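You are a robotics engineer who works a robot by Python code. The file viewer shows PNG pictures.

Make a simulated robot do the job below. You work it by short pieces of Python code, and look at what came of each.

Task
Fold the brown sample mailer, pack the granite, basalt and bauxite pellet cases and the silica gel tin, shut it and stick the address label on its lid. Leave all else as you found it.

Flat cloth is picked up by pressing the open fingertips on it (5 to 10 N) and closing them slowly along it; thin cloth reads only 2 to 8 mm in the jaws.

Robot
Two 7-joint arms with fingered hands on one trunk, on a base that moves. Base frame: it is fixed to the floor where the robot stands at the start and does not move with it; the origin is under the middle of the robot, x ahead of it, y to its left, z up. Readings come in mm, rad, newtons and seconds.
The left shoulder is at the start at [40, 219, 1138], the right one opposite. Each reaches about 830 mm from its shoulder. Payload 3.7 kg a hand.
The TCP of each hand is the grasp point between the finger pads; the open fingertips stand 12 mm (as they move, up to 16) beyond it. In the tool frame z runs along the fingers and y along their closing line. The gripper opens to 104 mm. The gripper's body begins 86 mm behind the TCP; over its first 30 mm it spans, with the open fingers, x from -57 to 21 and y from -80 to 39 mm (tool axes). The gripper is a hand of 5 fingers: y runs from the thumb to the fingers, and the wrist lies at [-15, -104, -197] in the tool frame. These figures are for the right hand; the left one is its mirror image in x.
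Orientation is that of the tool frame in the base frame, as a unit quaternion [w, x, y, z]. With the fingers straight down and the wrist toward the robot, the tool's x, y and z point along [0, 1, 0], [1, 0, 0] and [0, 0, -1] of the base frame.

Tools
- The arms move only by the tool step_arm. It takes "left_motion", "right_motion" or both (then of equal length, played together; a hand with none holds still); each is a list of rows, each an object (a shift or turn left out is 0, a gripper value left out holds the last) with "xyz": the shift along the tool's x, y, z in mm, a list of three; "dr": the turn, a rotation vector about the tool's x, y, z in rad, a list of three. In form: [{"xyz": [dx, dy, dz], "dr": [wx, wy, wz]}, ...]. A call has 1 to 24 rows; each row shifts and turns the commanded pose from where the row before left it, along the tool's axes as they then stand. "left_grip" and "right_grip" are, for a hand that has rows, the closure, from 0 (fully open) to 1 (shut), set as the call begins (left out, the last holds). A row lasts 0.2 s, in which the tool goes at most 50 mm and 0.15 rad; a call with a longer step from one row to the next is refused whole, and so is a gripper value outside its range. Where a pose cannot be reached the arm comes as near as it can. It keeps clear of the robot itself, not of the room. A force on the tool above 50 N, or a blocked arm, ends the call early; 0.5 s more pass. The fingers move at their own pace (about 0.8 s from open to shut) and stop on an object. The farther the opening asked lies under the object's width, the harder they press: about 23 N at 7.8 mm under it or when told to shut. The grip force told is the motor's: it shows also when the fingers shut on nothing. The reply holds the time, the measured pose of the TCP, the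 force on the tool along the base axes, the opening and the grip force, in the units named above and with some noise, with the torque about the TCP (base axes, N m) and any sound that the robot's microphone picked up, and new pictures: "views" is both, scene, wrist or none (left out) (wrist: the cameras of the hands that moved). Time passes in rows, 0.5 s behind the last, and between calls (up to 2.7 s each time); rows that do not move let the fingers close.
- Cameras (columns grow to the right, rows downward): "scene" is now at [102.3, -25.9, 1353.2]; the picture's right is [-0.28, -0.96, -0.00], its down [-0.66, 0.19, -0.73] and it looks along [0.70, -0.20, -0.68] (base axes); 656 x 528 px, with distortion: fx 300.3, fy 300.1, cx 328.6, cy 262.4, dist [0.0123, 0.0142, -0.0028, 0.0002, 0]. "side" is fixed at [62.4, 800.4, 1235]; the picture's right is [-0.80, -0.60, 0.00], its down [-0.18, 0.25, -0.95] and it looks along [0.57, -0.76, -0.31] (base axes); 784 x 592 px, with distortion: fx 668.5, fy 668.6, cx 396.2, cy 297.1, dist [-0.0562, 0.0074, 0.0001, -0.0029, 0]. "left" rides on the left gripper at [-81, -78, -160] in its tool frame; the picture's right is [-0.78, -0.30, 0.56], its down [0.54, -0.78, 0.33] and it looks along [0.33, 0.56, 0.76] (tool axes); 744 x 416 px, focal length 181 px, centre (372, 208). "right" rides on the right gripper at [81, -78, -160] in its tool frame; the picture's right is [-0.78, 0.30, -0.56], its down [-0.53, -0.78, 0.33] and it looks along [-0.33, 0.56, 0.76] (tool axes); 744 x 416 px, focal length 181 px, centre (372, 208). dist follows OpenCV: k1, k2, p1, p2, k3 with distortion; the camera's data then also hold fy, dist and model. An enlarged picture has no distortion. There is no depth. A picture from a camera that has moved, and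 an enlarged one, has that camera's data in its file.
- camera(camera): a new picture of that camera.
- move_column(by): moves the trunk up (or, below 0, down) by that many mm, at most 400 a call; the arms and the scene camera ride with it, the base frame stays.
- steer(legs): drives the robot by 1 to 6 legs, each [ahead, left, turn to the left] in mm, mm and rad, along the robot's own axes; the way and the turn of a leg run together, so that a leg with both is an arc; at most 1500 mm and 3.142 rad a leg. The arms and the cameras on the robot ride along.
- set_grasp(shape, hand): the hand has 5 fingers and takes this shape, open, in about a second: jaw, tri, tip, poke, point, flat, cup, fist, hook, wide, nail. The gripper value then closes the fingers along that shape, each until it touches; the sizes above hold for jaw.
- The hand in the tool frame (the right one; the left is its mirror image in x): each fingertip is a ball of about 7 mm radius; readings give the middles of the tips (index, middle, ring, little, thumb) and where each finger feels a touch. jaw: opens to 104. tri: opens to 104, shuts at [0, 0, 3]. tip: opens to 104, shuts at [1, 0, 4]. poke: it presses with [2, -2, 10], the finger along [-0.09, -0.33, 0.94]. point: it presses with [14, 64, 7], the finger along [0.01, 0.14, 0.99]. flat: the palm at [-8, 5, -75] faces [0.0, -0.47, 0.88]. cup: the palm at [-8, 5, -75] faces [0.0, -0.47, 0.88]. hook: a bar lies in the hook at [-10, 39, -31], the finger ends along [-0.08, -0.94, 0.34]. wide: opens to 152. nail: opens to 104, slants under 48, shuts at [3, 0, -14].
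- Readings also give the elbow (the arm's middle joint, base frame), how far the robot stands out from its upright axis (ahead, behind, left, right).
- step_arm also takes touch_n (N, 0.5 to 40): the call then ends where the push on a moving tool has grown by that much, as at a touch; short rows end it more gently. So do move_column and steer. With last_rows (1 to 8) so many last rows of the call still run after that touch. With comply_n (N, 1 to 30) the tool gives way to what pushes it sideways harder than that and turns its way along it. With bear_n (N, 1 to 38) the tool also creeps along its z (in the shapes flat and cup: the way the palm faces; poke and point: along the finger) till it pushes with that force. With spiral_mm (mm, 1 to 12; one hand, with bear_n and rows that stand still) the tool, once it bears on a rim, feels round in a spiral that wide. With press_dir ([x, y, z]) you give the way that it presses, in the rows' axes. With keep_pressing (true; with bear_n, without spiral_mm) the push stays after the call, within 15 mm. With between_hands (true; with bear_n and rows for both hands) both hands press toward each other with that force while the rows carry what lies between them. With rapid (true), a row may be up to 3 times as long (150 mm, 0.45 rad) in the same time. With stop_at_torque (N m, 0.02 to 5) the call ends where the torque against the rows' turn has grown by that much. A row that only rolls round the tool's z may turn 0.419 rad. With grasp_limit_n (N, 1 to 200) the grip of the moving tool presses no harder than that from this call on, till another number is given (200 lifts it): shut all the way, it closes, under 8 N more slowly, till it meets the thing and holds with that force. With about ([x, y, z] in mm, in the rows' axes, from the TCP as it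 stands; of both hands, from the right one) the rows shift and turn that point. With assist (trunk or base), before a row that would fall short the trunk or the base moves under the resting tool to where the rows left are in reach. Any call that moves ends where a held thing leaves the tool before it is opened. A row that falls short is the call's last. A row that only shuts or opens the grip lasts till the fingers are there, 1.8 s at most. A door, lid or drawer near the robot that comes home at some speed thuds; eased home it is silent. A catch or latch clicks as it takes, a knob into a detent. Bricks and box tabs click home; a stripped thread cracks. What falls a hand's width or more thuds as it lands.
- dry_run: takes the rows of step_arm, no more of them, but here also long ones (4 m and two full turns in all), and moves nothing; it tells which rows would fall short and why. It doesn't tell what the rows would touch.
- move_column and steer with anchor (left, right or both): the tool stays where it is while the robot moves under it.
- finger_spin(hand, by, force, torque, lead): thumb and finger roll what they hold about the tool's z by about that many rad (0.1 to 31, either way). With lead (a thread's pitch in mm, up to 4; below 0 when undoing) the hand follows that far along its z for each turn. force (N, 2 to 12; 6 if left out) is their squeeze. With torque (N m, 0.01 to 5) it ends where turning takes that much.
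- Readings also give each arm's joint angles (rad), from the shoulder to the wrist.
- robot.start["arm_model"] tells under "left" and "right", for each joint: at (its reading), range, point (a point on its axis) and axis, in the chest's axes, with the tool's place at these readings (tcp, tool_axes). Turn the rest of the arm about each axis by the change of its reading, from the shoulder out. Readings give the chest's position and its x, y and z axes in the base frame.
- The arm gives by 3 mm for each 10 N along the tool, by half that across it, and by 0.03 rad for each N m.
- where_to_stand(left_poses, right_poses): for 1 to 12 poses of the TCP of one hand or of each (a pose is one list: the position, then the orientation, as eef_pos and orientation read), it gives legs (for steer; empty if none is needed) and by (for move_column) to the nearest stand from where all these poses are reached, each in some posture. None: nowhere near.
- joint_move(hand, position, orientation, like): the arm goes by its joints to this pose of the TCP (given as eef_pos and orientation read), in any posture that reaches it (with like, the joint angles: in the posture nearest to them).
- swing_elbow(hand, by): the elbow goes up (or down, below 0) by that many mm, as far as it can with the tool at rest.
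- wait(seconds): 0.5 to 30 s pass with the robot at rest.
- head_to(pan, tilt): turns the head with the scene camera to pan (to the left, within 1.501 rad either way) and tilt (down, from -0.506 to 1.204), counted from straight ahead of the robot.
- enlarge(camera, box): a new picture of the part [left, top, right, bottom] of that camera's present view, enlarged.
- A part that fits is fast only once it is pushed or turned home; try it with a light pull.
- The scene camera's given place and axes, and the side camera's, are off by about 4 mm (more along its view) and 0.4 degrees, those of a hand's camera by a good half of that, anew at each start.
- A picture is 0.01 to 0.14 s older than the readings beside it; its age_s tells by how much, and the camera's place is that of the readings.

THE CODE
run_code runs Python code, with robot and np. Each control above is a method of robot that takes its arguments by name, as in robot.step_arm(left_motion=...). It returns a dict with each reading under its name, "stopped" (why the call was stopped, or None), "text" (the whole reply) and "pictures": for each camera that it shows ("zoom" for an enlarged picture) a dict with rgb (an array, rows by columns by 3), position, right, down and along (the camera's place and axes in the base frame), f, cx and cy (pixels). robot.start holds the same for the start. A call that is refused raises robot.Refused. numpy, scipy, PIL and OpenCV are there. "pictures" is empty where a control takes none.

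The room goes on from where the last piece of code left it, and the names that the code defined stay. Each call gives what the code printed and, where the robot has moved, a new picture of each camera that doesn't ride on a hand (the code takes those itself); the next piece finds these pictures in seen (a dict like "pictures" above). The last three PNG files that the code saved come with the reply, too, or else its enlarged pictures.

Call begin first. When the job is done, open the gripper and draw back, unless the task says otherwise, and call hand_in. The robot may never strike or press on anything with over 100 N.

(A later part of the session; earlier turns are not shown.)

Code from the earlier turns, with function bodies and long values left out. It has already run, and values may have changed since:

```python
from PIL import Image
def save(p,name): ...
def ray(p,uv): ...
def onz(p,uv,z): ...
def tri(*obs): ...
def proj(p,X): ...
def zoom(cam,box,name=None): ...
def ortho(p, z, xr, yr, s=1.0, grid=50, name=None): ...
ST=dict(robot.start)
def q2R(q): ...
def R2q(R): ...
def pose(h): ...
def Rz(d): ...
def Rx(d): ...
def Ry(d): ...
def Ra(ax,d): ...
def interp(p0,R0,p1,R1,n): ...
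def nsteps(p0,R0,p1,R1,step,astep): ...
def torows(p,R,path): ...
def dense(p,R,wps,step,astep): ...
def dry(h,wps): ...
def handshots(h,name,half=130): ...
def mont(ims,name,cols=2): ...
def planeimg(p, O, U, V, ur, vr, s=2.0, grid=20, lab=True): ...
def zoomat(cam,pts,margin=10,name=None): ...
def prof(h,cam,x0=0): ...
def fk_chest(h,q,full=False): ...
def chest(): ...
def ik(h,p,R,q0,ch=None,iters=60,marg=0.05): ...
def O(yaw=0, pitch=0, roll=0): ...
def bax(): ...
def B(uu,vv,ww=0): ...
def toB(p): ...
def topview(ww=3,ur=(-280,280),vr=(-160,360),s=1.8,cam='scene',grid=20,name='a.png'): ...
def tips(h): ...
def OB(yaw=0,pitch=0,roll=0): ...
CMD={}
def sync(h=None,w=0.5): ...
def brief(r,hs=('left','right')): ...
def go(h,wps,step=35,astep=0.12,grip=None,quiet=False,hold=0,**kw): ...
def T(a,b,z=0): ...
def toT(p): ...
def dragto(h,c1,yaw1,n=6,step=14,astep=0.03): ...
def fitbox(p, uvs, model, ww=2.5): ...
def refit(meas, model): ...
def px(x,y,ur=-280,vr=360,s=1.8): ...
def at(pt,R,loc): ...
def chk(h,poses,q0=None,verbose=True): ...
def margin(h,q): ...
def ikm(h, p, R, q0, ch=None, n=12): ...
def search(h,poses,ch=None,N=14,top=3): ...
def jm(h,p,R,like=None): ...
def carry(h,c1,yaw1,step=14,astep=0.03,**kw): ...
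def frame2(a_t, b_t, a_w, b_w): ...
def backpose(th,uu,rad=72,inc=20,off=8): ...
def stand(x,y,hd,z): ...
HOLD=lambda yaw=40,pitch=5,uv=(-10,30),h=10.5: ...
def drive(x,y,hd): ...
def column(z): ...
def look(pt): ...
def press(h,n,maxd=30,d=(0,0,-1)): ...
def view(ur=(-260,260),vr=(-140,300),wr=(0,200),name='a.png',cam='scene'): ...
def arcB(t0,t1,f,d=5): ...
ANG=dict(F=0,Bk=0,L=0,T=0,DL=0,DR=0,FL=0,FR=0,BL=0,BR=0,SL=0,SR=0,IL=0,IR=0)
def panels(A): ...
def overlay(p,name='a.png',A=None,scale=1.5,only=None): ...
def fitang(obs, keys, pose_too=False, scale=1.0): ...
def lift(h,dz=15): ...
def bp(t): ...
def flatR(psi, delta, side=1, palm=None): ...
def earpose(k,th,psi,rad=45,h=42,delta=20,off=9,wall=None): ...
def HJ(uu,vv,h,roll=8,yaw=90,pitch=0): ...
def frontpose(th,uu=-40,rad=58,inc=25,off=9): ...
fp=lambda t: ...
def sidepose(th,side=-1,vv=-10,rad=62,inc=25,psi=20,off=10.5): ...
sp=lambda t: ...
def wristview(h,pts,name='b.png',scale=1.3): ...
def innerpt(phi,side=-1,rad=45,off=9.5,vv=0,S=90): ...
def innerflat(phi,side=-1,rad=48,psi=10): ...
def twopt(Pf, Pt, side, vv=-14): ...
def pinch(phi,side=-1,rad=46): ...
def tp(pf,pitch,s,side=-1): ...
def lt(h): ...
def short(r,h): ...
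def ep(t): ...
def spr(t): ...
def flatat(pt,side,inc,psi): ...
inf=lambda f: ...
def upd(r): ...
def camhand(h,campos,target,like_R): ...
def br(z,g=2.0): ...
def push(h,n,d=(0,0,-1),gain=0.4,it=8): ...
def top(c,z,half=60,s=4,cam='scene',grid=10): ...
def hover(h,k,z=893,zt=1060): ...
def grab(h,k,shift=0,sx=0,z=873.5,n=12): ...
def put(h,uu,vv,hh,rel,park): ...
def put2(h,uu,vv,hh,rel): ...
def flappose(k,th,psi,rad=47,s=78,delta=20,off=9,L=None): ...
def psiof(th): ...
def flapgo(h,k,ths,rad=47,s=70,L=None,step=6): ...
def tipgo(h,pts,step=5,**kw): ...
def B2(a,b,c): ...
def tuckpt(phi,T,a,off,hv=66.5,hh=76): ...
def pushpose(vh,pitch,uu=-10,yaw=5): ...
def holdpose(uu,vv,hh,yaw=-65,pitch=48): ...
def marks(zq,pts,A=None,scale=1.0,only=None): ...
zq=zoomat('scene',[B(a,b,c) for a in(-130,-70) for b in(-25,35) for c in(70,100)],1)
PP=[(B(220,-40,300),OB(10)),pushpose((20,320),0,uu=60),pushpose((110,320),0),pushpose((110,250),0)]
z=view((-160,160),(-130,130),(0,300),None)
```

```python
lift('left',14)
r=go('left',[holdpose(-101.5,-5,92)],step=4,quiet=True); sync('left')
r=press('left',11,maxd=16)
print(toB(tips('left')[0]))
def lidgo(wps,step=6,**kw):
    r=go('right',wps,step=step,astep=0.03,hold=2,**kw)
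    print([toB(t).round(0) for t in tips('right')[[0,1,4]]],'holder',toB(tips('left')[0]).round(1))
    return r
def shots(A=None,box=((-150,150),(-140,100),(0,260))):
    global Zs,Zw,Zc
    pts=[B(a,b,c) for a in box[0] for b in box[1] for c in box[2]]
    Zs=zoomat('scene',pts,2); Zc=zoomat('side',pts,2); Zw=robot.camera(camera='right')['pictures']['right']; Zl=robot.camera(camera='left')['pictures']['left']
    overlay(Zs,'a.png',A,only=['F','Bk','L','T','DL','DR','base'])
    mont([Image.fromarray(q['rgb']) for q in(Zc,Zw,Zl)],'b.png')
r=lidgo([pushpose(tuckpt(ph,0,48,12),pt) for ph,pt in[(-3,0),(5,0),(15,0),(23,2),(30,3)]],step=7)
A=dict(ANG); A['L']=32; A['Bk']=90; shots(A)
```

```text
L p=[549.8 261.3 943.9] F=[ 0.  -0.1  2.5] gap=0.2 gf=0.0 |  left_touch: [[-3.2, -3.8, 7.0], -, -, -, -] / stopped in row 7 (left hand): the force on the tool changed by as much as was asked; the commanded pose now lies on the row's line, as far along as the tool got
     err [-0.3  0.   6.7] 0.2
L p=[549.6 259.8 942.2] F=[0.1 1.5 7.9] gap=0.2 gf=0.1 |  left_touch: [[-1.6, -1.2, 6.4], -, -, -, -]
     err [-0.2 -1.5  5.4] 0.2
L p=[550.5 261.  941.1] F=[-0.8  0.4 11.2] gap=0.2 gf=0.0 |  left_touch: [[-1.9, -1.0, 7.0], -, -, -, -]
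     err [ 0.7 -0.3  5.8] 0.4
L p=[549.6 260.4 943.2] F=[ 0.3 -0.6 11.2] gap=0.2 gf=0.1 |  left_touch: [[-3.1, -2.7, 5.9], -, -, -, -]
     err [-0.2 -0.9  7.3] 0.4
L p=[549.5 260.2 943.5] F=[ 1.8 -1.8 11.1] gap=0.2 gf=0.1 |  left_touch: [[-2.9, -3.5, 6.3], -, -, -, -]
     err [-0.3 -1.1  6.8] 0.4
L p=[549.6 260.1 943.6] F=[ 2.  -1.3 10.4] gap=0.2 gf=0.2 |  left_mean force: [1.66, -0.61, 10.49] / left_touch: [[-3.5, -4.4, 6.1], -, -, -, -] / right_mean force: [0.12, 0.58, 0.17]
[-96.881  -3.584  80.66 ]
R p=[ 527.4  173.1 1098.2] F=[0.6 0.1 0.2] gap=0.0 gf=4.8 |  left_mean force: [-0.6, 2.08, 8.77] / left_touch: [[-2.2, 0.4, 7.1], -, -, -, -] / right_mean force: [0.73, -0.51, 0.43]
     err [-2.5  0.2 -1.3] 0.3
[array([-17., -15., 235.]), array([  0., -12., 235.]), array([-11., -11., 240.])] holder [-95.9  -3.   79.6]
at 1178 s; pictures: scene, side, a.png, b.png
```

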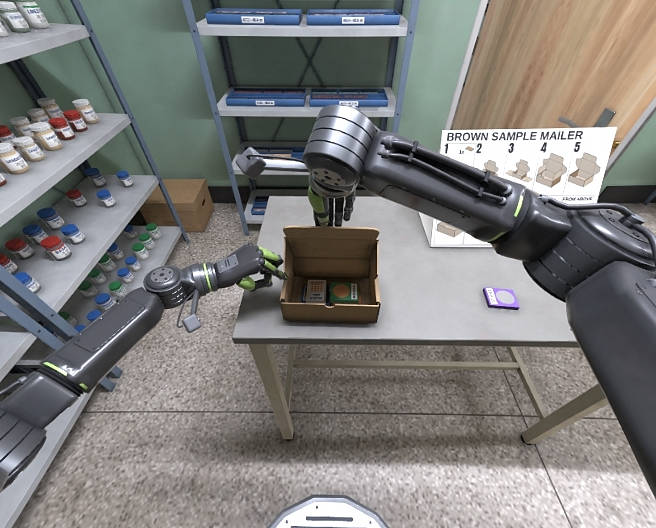

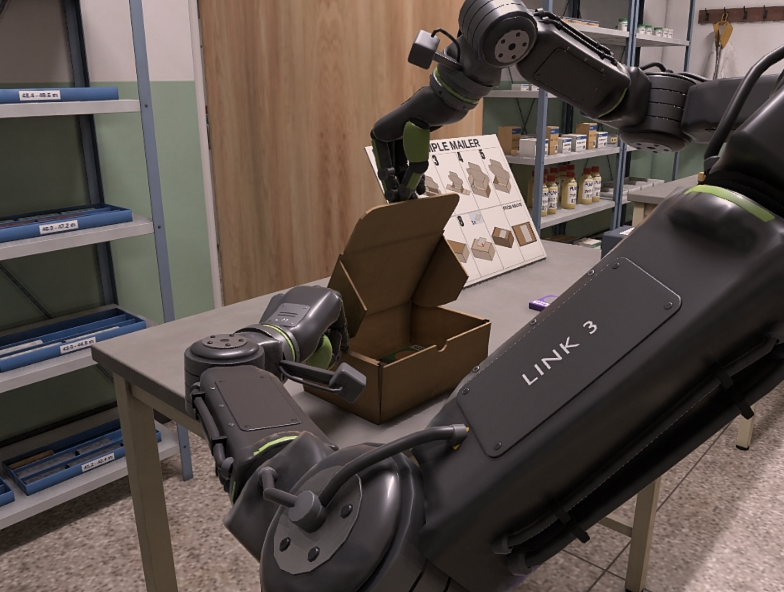

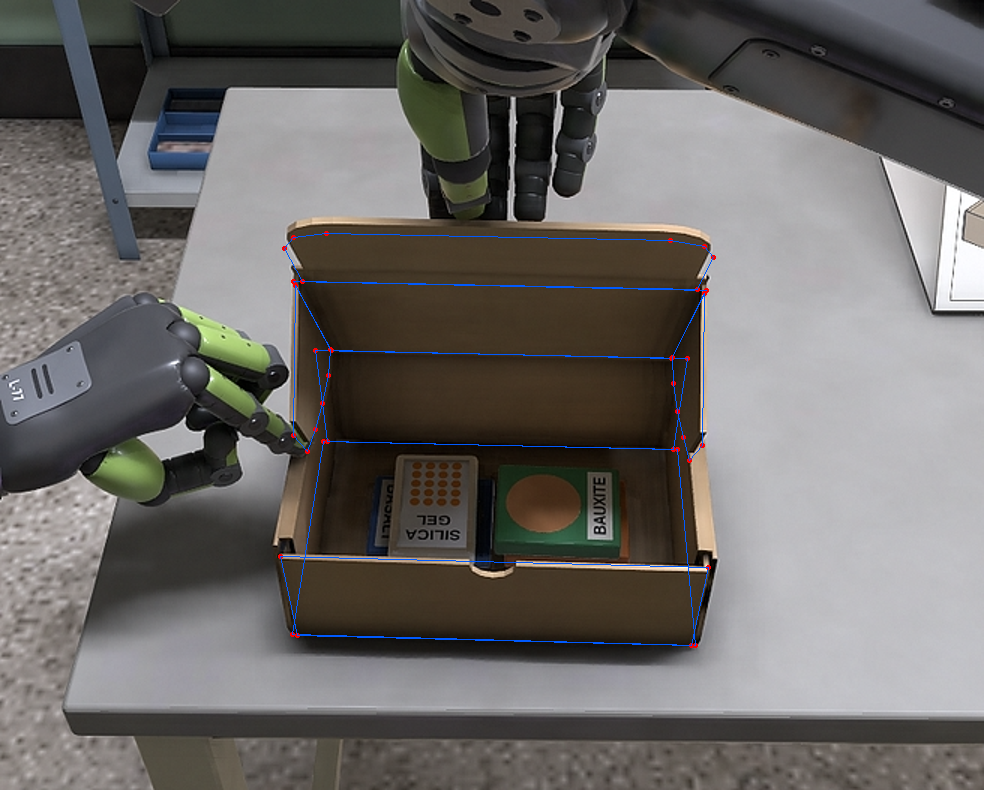

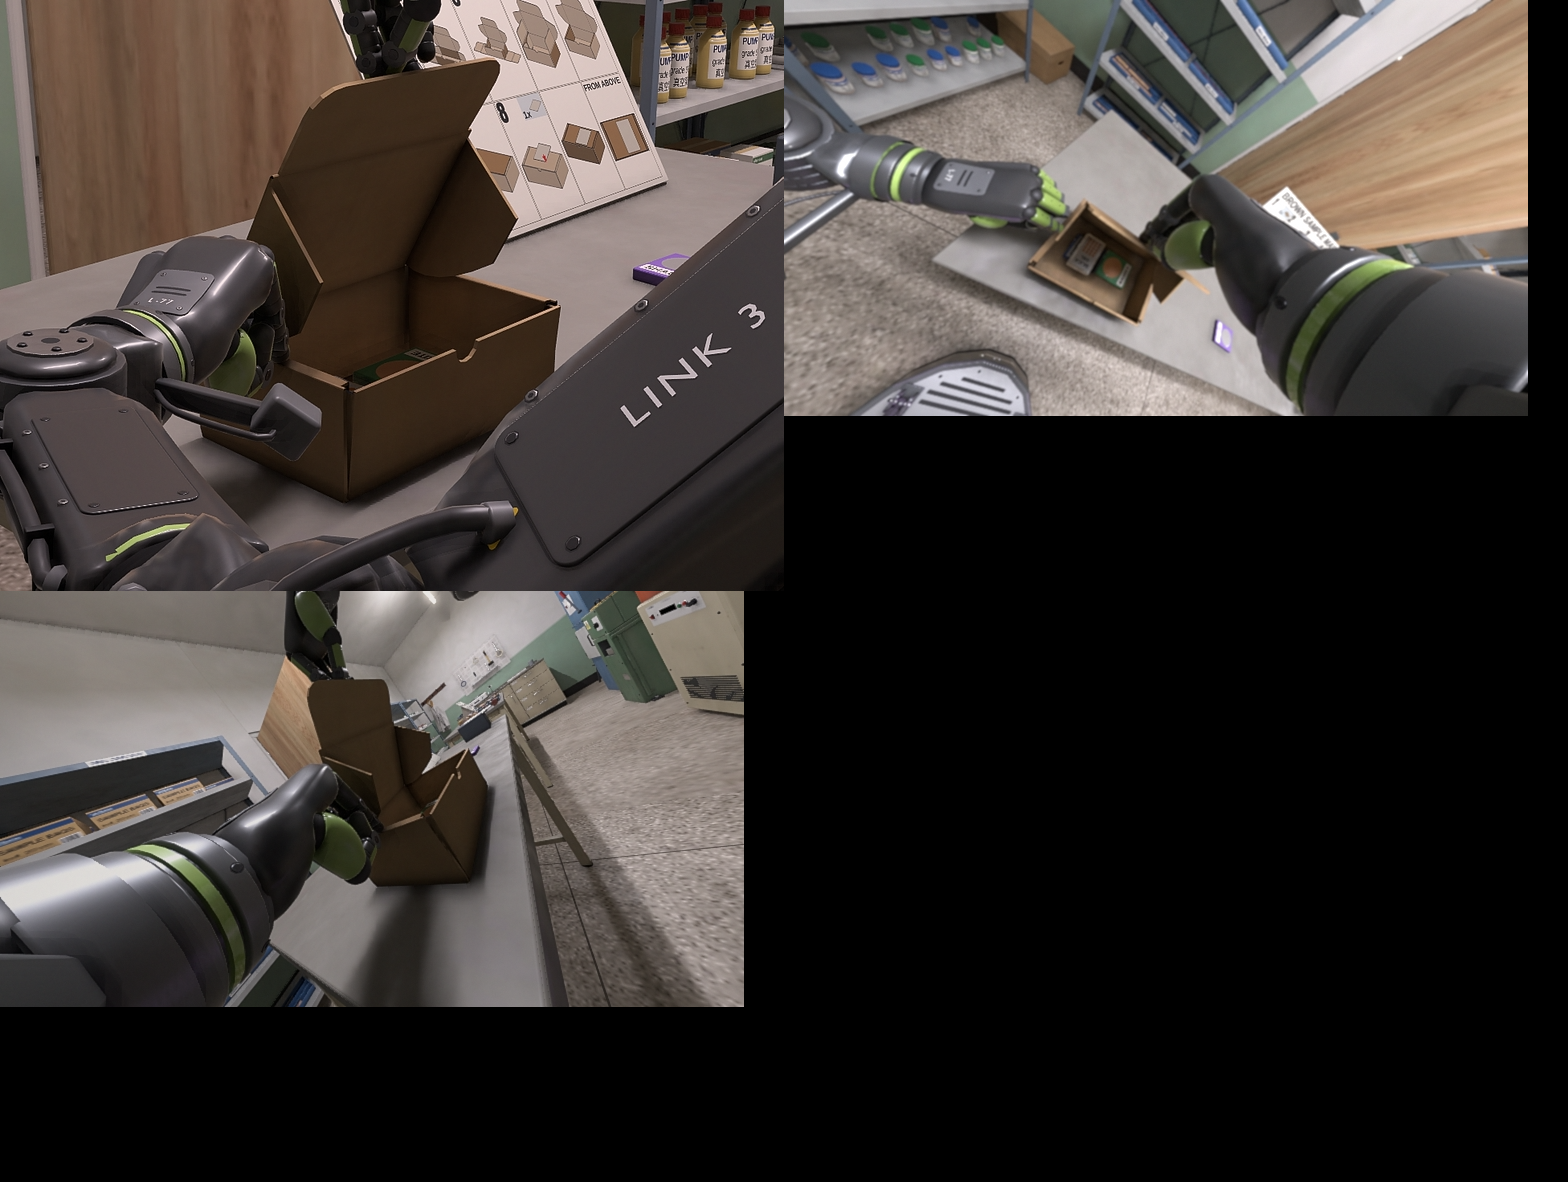

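```python
def zl(name='c.png'):
    a=zoomat('scene',[B(a,b,c) for a in(-125,-70) for b in(-50,50) for c in(70,110)],1); b=zoomat('scene',[B(a,b,c) for a in(70,125) for b in(-50,50) for c in(70,110)],1)
    mont([Image.fromarray(q['rgb']) for q in(a,b)],name)
zl('a.png')
r=lidgo([pushpose(tuckpt(ph,0,48,11),pt) for ph,pt in[(36,4),(42,5)]],step=4,touch_n=2.5)
zl('b.png')
```

```text
R p=[ 495.6  175.2 1079.1] F=[ 1.1 -0.2  0.8] gap=0.0 gf=5.0 |  left_mean force: [-1.09, 2.54, 8.21] / left_touch: [[-2.1, 1.1, 6.6], -, -, -, -] / right_mean force: [1.24, -0.24, 0.35]
     err [-2.  -1.3  0.2] 0.2
[array([-16., -46., 216.]), array([  3., -43., 215.]), array([ -9., -43., 221.])] holder [-95.9  -3.   79.5]
at 1181 s; pictures: scene, side, a.png, b.png
```

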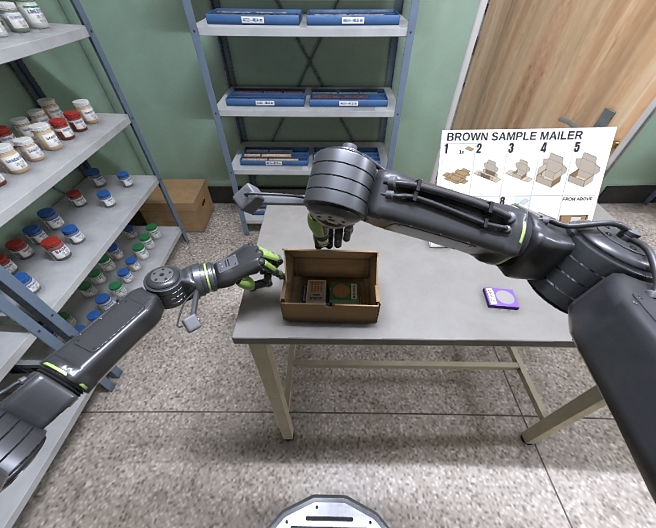

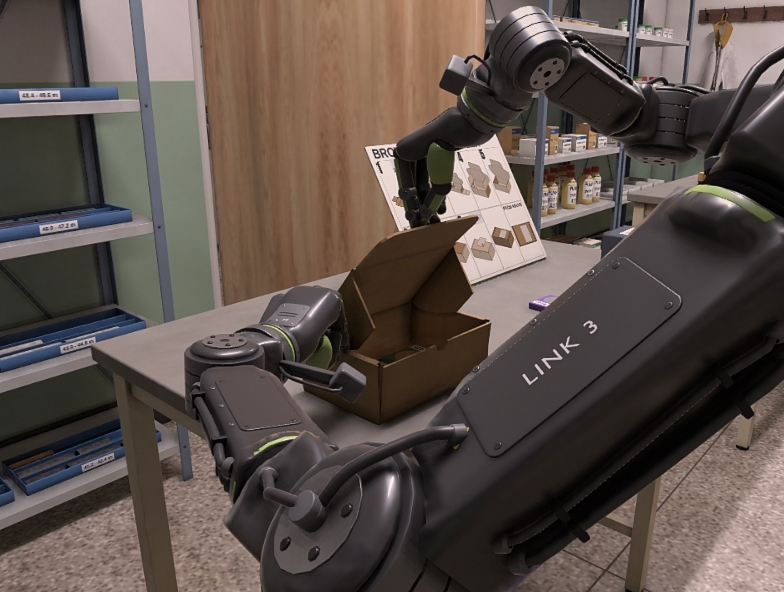

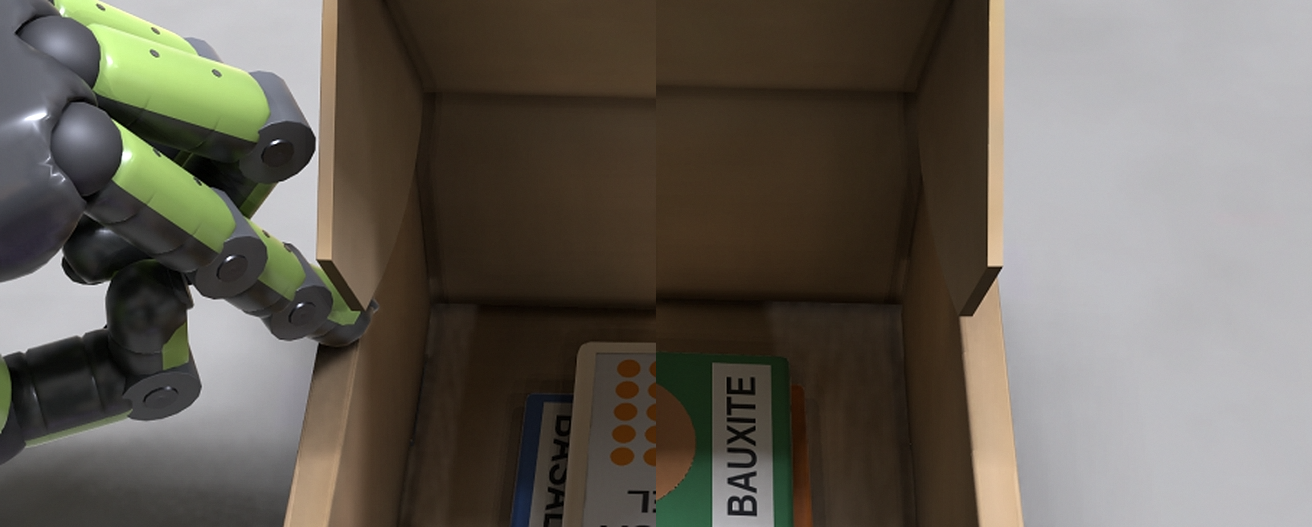

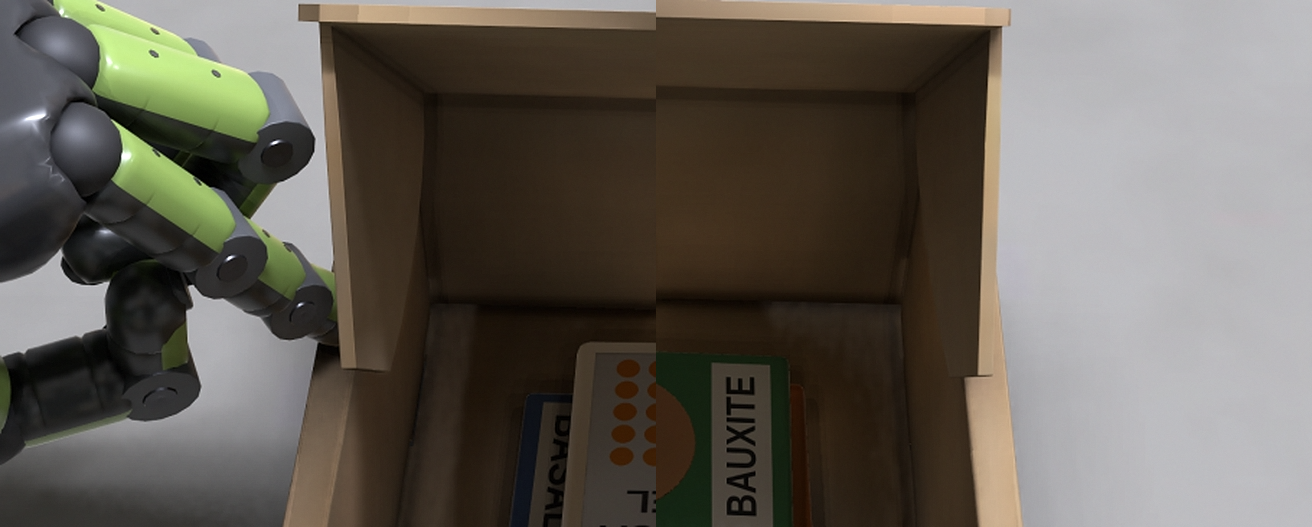

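```python
r=lidgo([pushpose(tuckpt(ph,0,48,11),pt) for ph,pt in[(48,7),(55,10),(62,12)]],step=4.5,touch_n=2.5)
A=dict(ANG); A['L']=57; A['T']=15; A['Bk']=90; shots(A)
```

```text
R p=[ 455.7  180.5 1030.9] F=[ 0.2 -0.2  1.3] gap=0.0 gf=4.9 |  left_mean force: [-0.85, 2.63, 8.27] / left_touch: [[-2.3, 0.5, 7.0], -, -, -, -] / right_mean force: [0.55, -0.75, 1.56]
     err [-0.8 -0.5 -1.2] 0.2
[array([-17., -86., 168.]), array([  2., -83., 167.]), array([-10., -84., 173.])] holder [-96.   -3.   79.5]
at 1184 s; pictures: scene, side, a.png, b.png
```

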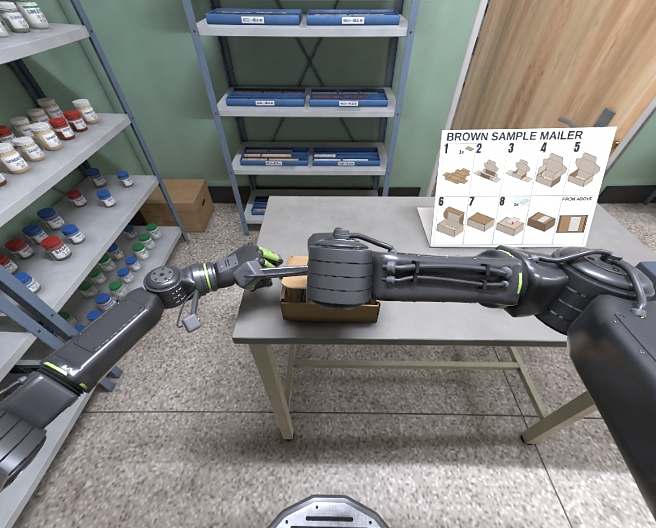

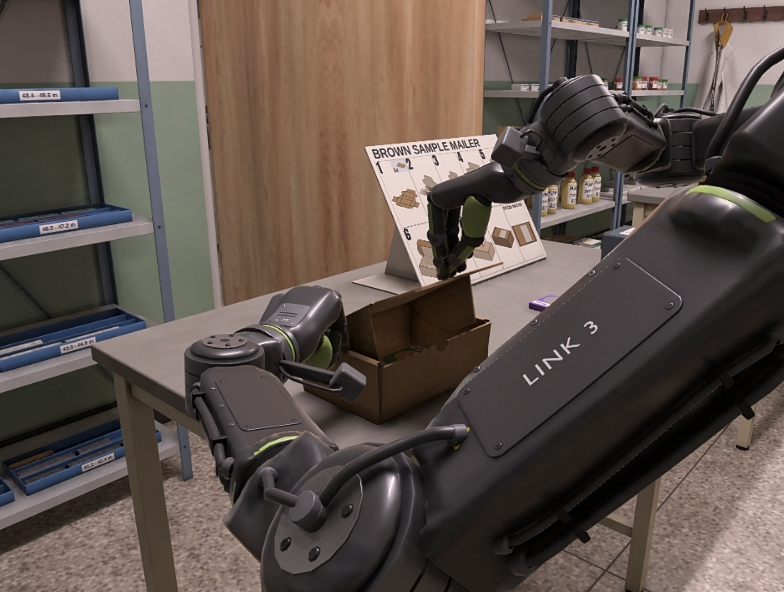

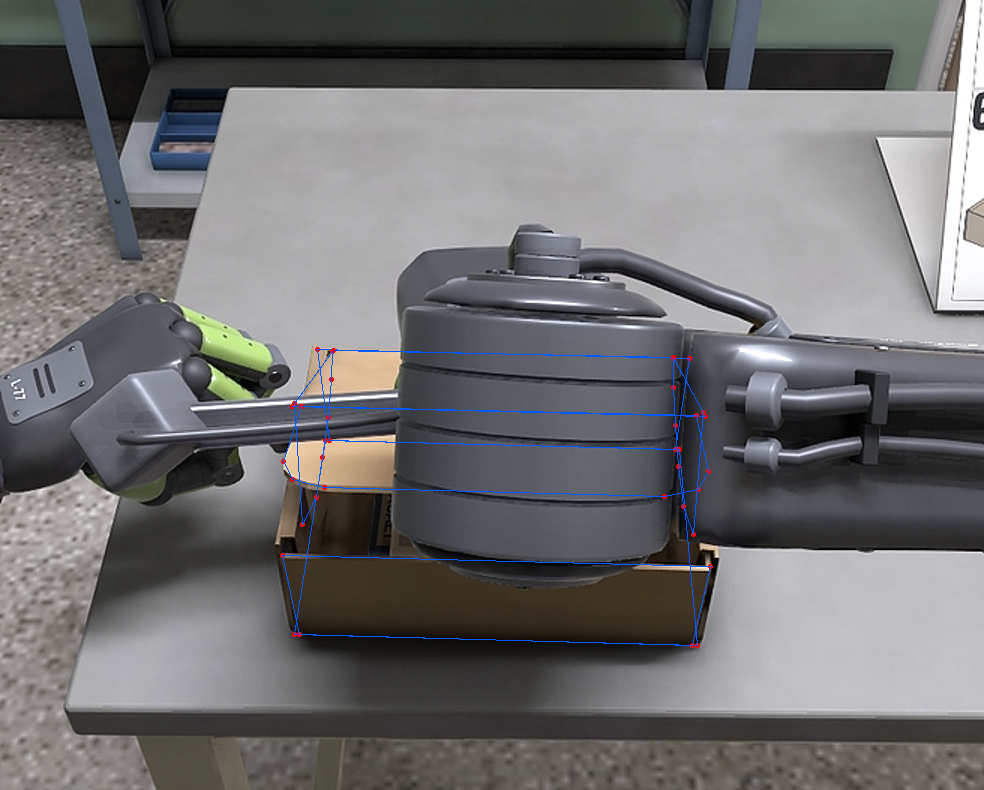

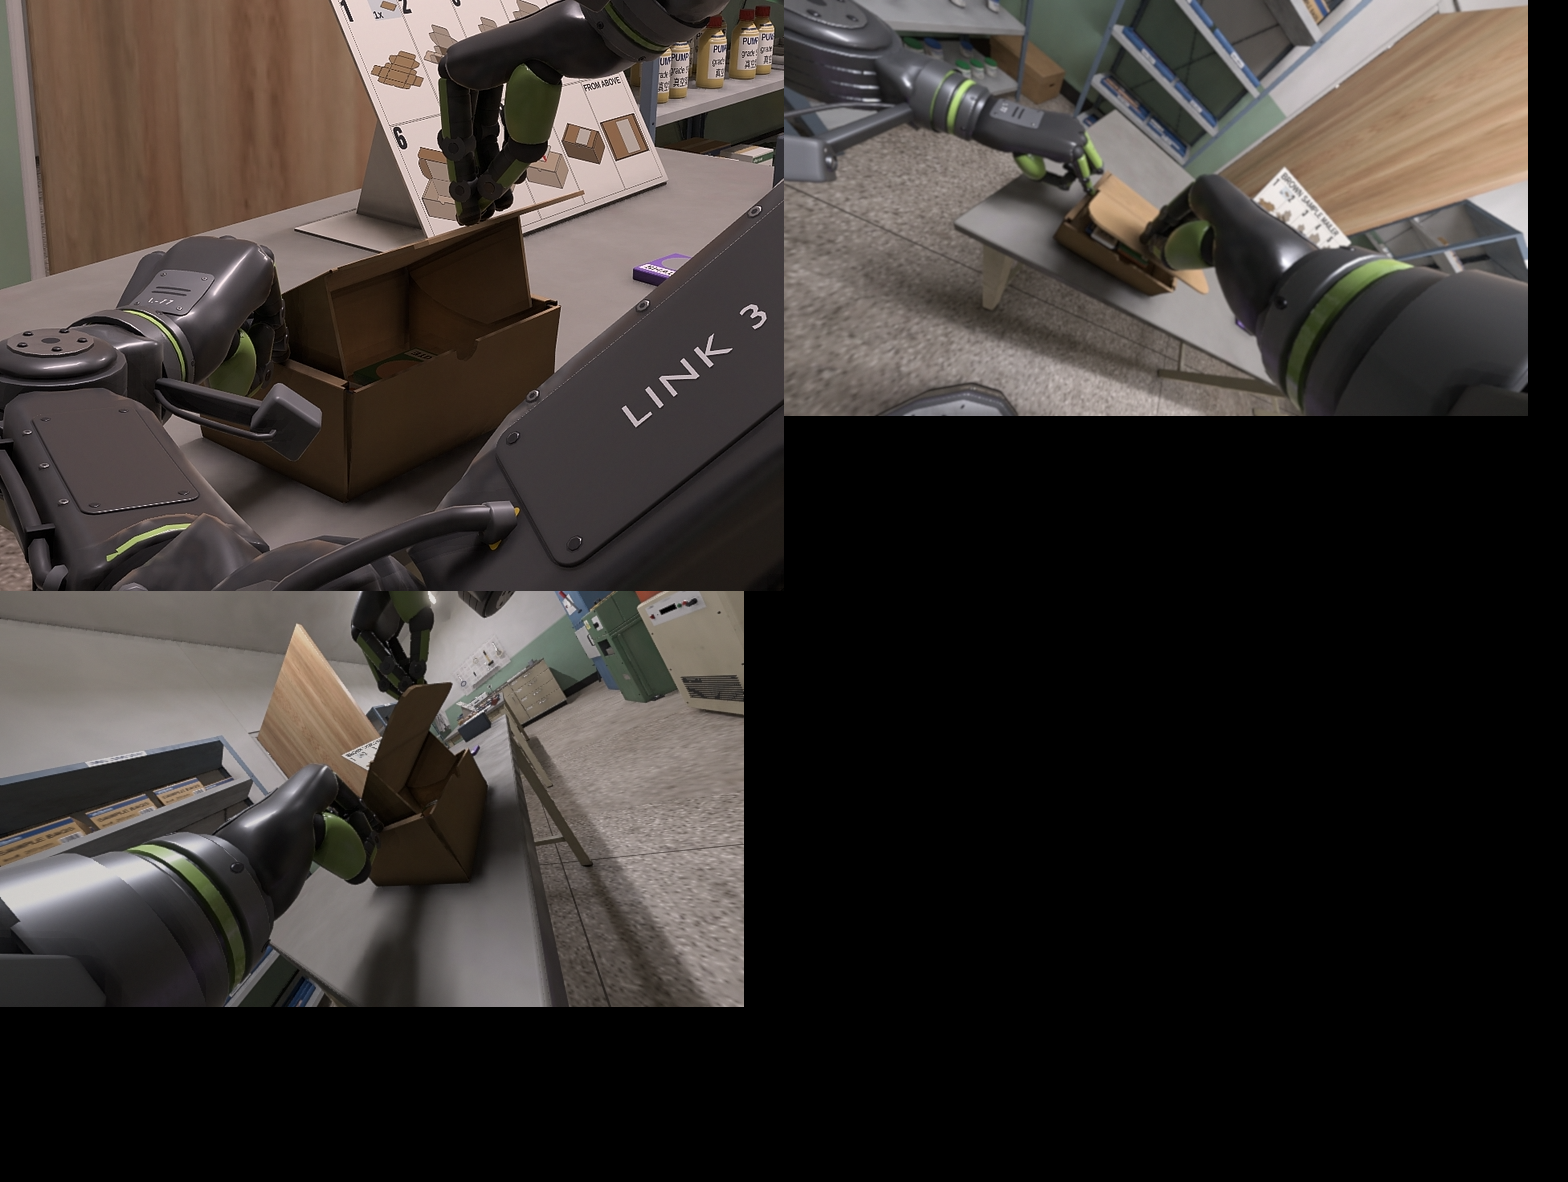

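```python
from scipy.optimize import brentq
def rimphi(T,rv=-71.0,rh=74,hv=66.5):
    def f(ph):
        c=tuckpt(ph,T,0,0,hv); ps=np.radians(ph+T); n=np.array([np.cos(ps),np.sin(ps)])
        return (np.array([rv,rh])-c)@n+1.5
    return brentq(f,70,95) if f(70)*f(95)<0 else None
for T in(15,30,45,60,70,80,85):
    for rv in(-71,-68):
        ph=rimphi(T,rv); print(T,rv,None if ph is None else (round(ph,1),tuckpt(ph,T,50,8.5).round(1)),end='   ')
    print()
wps=[pushpose(tuckpt(ph,15,50,8.5),pt) for ph,pt in[(65,15),(75,20),(84,24)]]+[pushpose(tuckpt(rimphi(T),T,50,8.5),pt) for T,pt in[(17,27),(30,33),(45,40)]]
r=lidgo(wps,step=4.5,touch_n=6)
A=dict(ANG); A['L']=rimphi(45); A['T']=45; A['Bk']=90; shots(A,((-130,130),(-150,80),(0,150)))
```

```text
15 -71 (89.4, array([-114. ,   73.3]))   15 -68 (89.7, array([-114. ,   72.3]))   
30 -71 (88.3, array([-111.5,   63.5]))   30 -68 (89.0, array([-111.3,   61.4]))   
45 -71 (86.9, array([-106.2,   55.8]))   45 -68 (88.1, array([-105.7,   52.4]))   
60 -71 (84.7, array([-98.8,  52.1]))   60 -68 (86.5, array([-97.9,  46.9]))   
70 -71 (82.2, array([-93.1,  53.5]))   70 -68 (84.6, array([-92. ,  46.7]))   
80 -71 (77.8, array([-87.3,  60.5]))   80 -68 (81.0, array([-86.2,  51.8]))   
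85 -71 (74.4, array([-84.3,  67.1]))   85 -68 (78.0, array([-83.4,  57.8]))   
R p=[432.9 183.2 918.9] F=[-2.1  1.1  6.9] gap=0.0 gf=23.0 |  left_mean force: [0.17, 2.39, 8.78] / left_touch: [[-3.2, 4.4, 10.2], -, -, -, -] / right_mean force: [-2.27, 0.51, 6.38]
     err [-2.1 -0.   2.3] 0.2
[array([ -15., -109.,   57.]), array([   1., -104.,   58.]), array([  -9., -105.,   66.])] holder [-95.1  -1.7  79.5]
at 1192 s; pictures: scene, side, a.png, b.png
```

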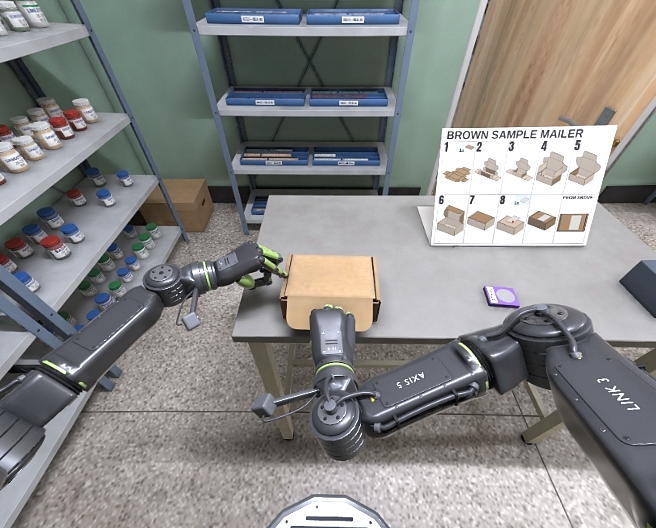

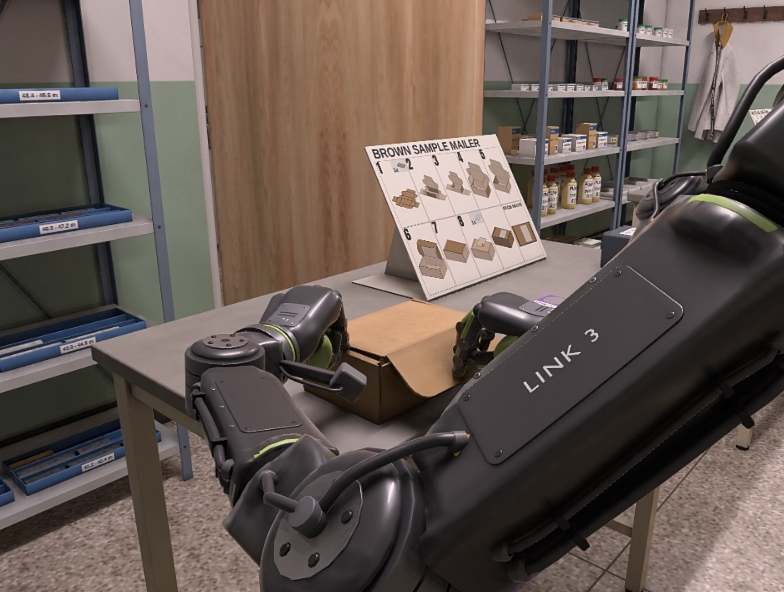

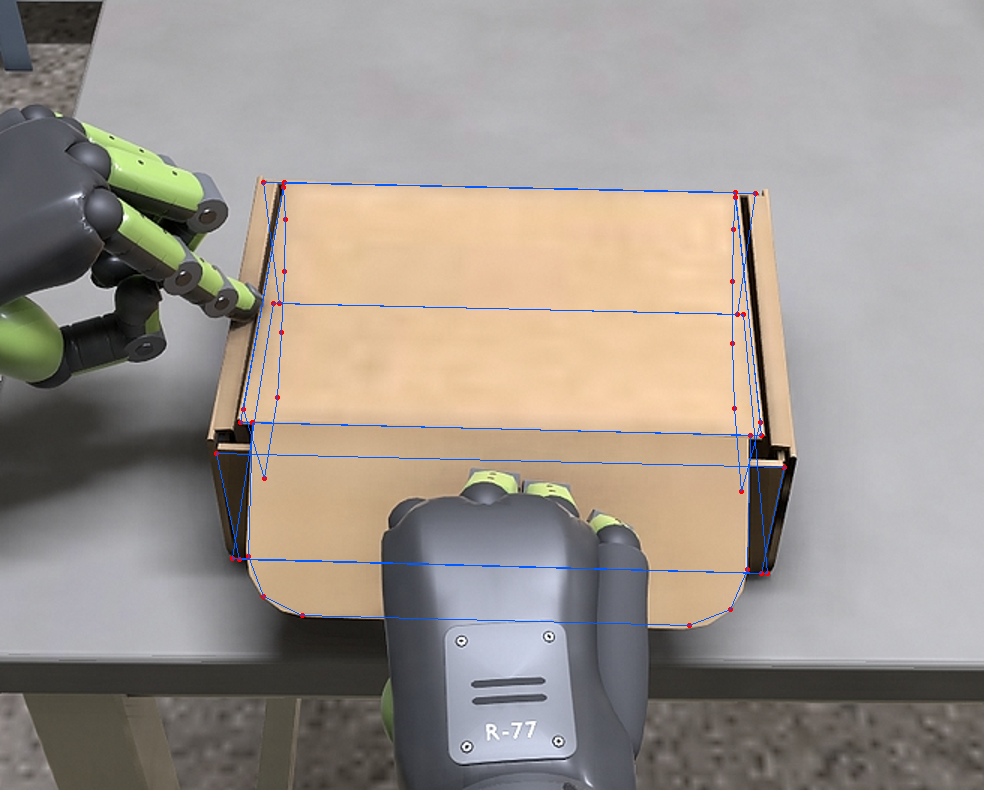

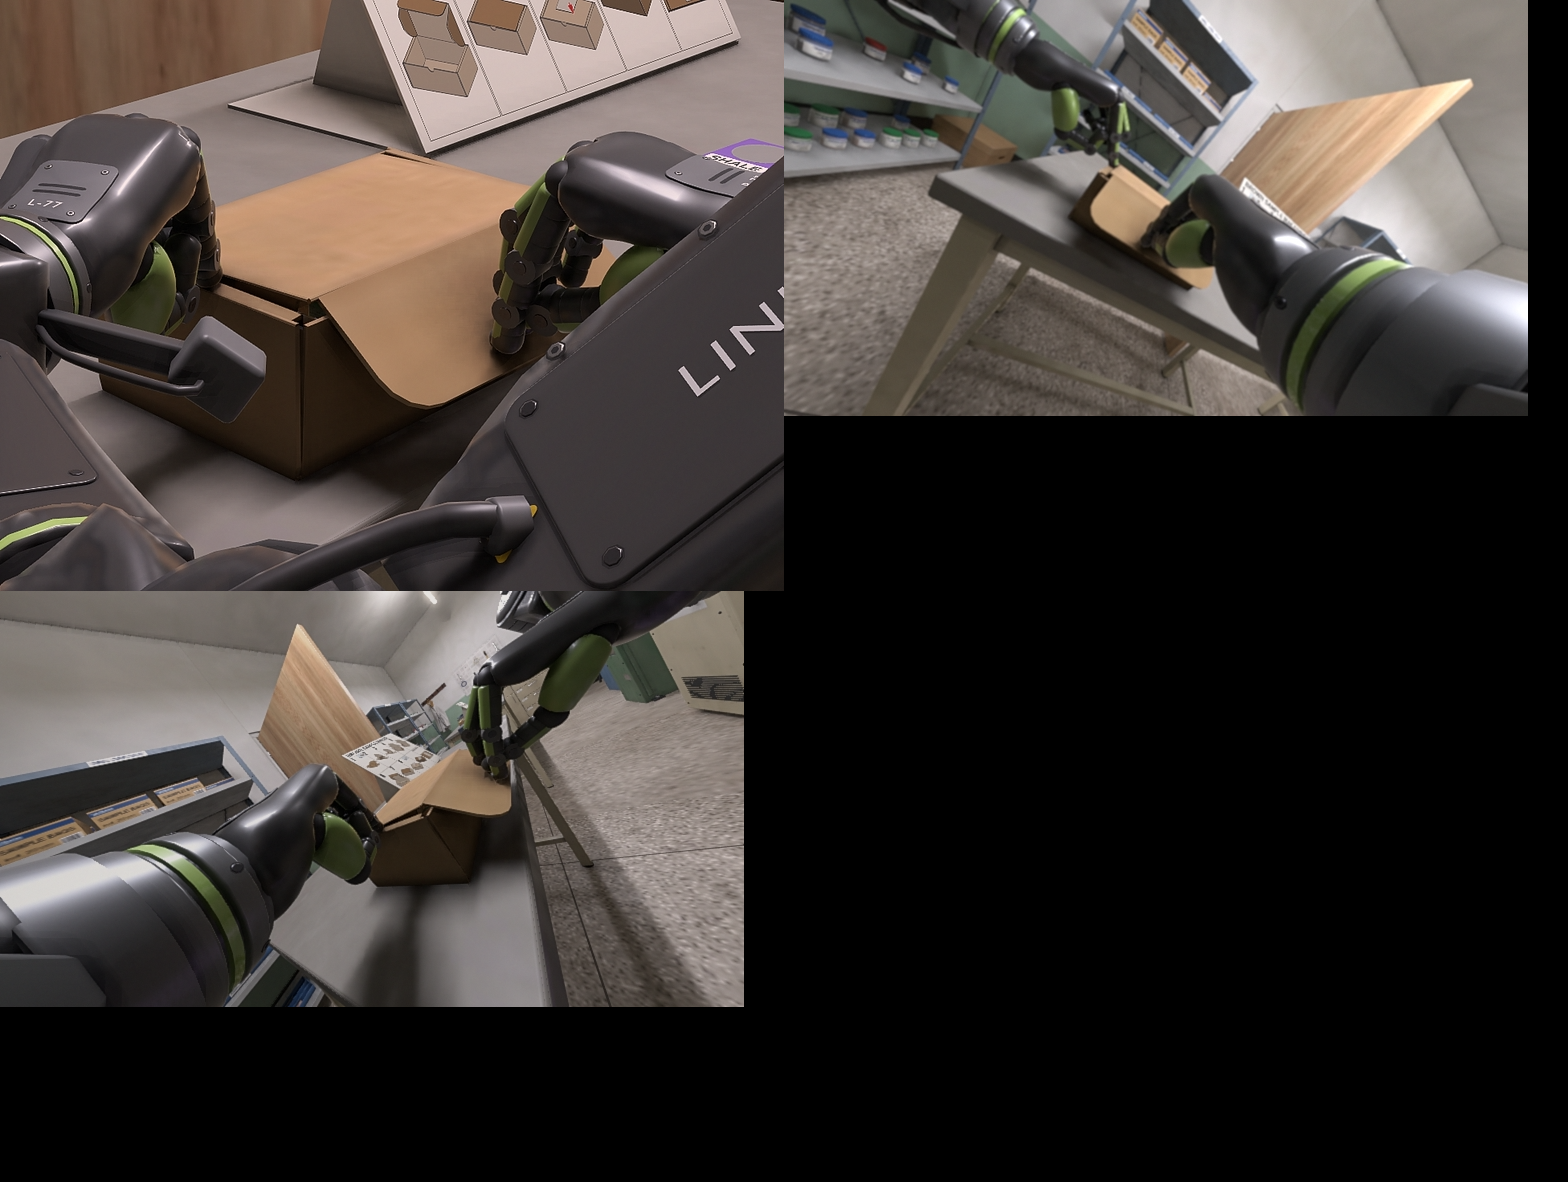

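```python
ANG['F']=89.5; ANG['Bk']=90
wps=[pushpose(tuckpt(rimphi(T,-68.5),T,a,8.5),pt) for T,a,pt in[(52,49,44),(60,48,48),(70,47,52)]]
r=lidgo(wps,step=3,touch_n=5)
wps=[pushpose(tuckpt(rimphi(T,-68.5),T,a,8.5),pt) for T,a,pt in[(78,46,54)]]
r=lidgo(wps,step=2,touch_n=4)
A=dict(ANG); A['L']=rimphi(78,-68.5); A['T']=78; shots(A,((-130,130),(-130,80),(0,150)))
```

```text
R p=[446.  182.5 909.3] F=[-3.6 -0.5  1.1] gap=0.0 gf=23.4 |  left_mean force: [0.77, 1.45, 8.55] / left_touch: [[-2.3, 1.1, 7.4], -, -, -, -] / right_mean force: [-4.4, -1.06, 1.93]
     err [-4.1  0.9 -1. ] 0.4
[array([-16., -96.,  47.]), array([  1., -92.,  49.]), array([ -9., -93.,  58.])] holder [-94.8  -1.9  78.9]
R p=[450.5 182.1 914.3] F=[-3.2  0.7  1.8] gap=0.0 gf=23.0 |  left_mean force: [0.59, 1.15, 8.34] / left_touch: [[-2.5, -0.1, 6.7], -, -, -, -] / right_mean force: [-3.43, 0.38, 1.77]
     err [-4.3  1.  -0.7] 0.4
[array([-16., -91.,  52.]), array([  1., -88.,  54.]), array([-10., -89.,  63.])] holder [-94.8  -2.1  78.8]
at 1196 s; pictures: scene, side, a.png, b.png
```

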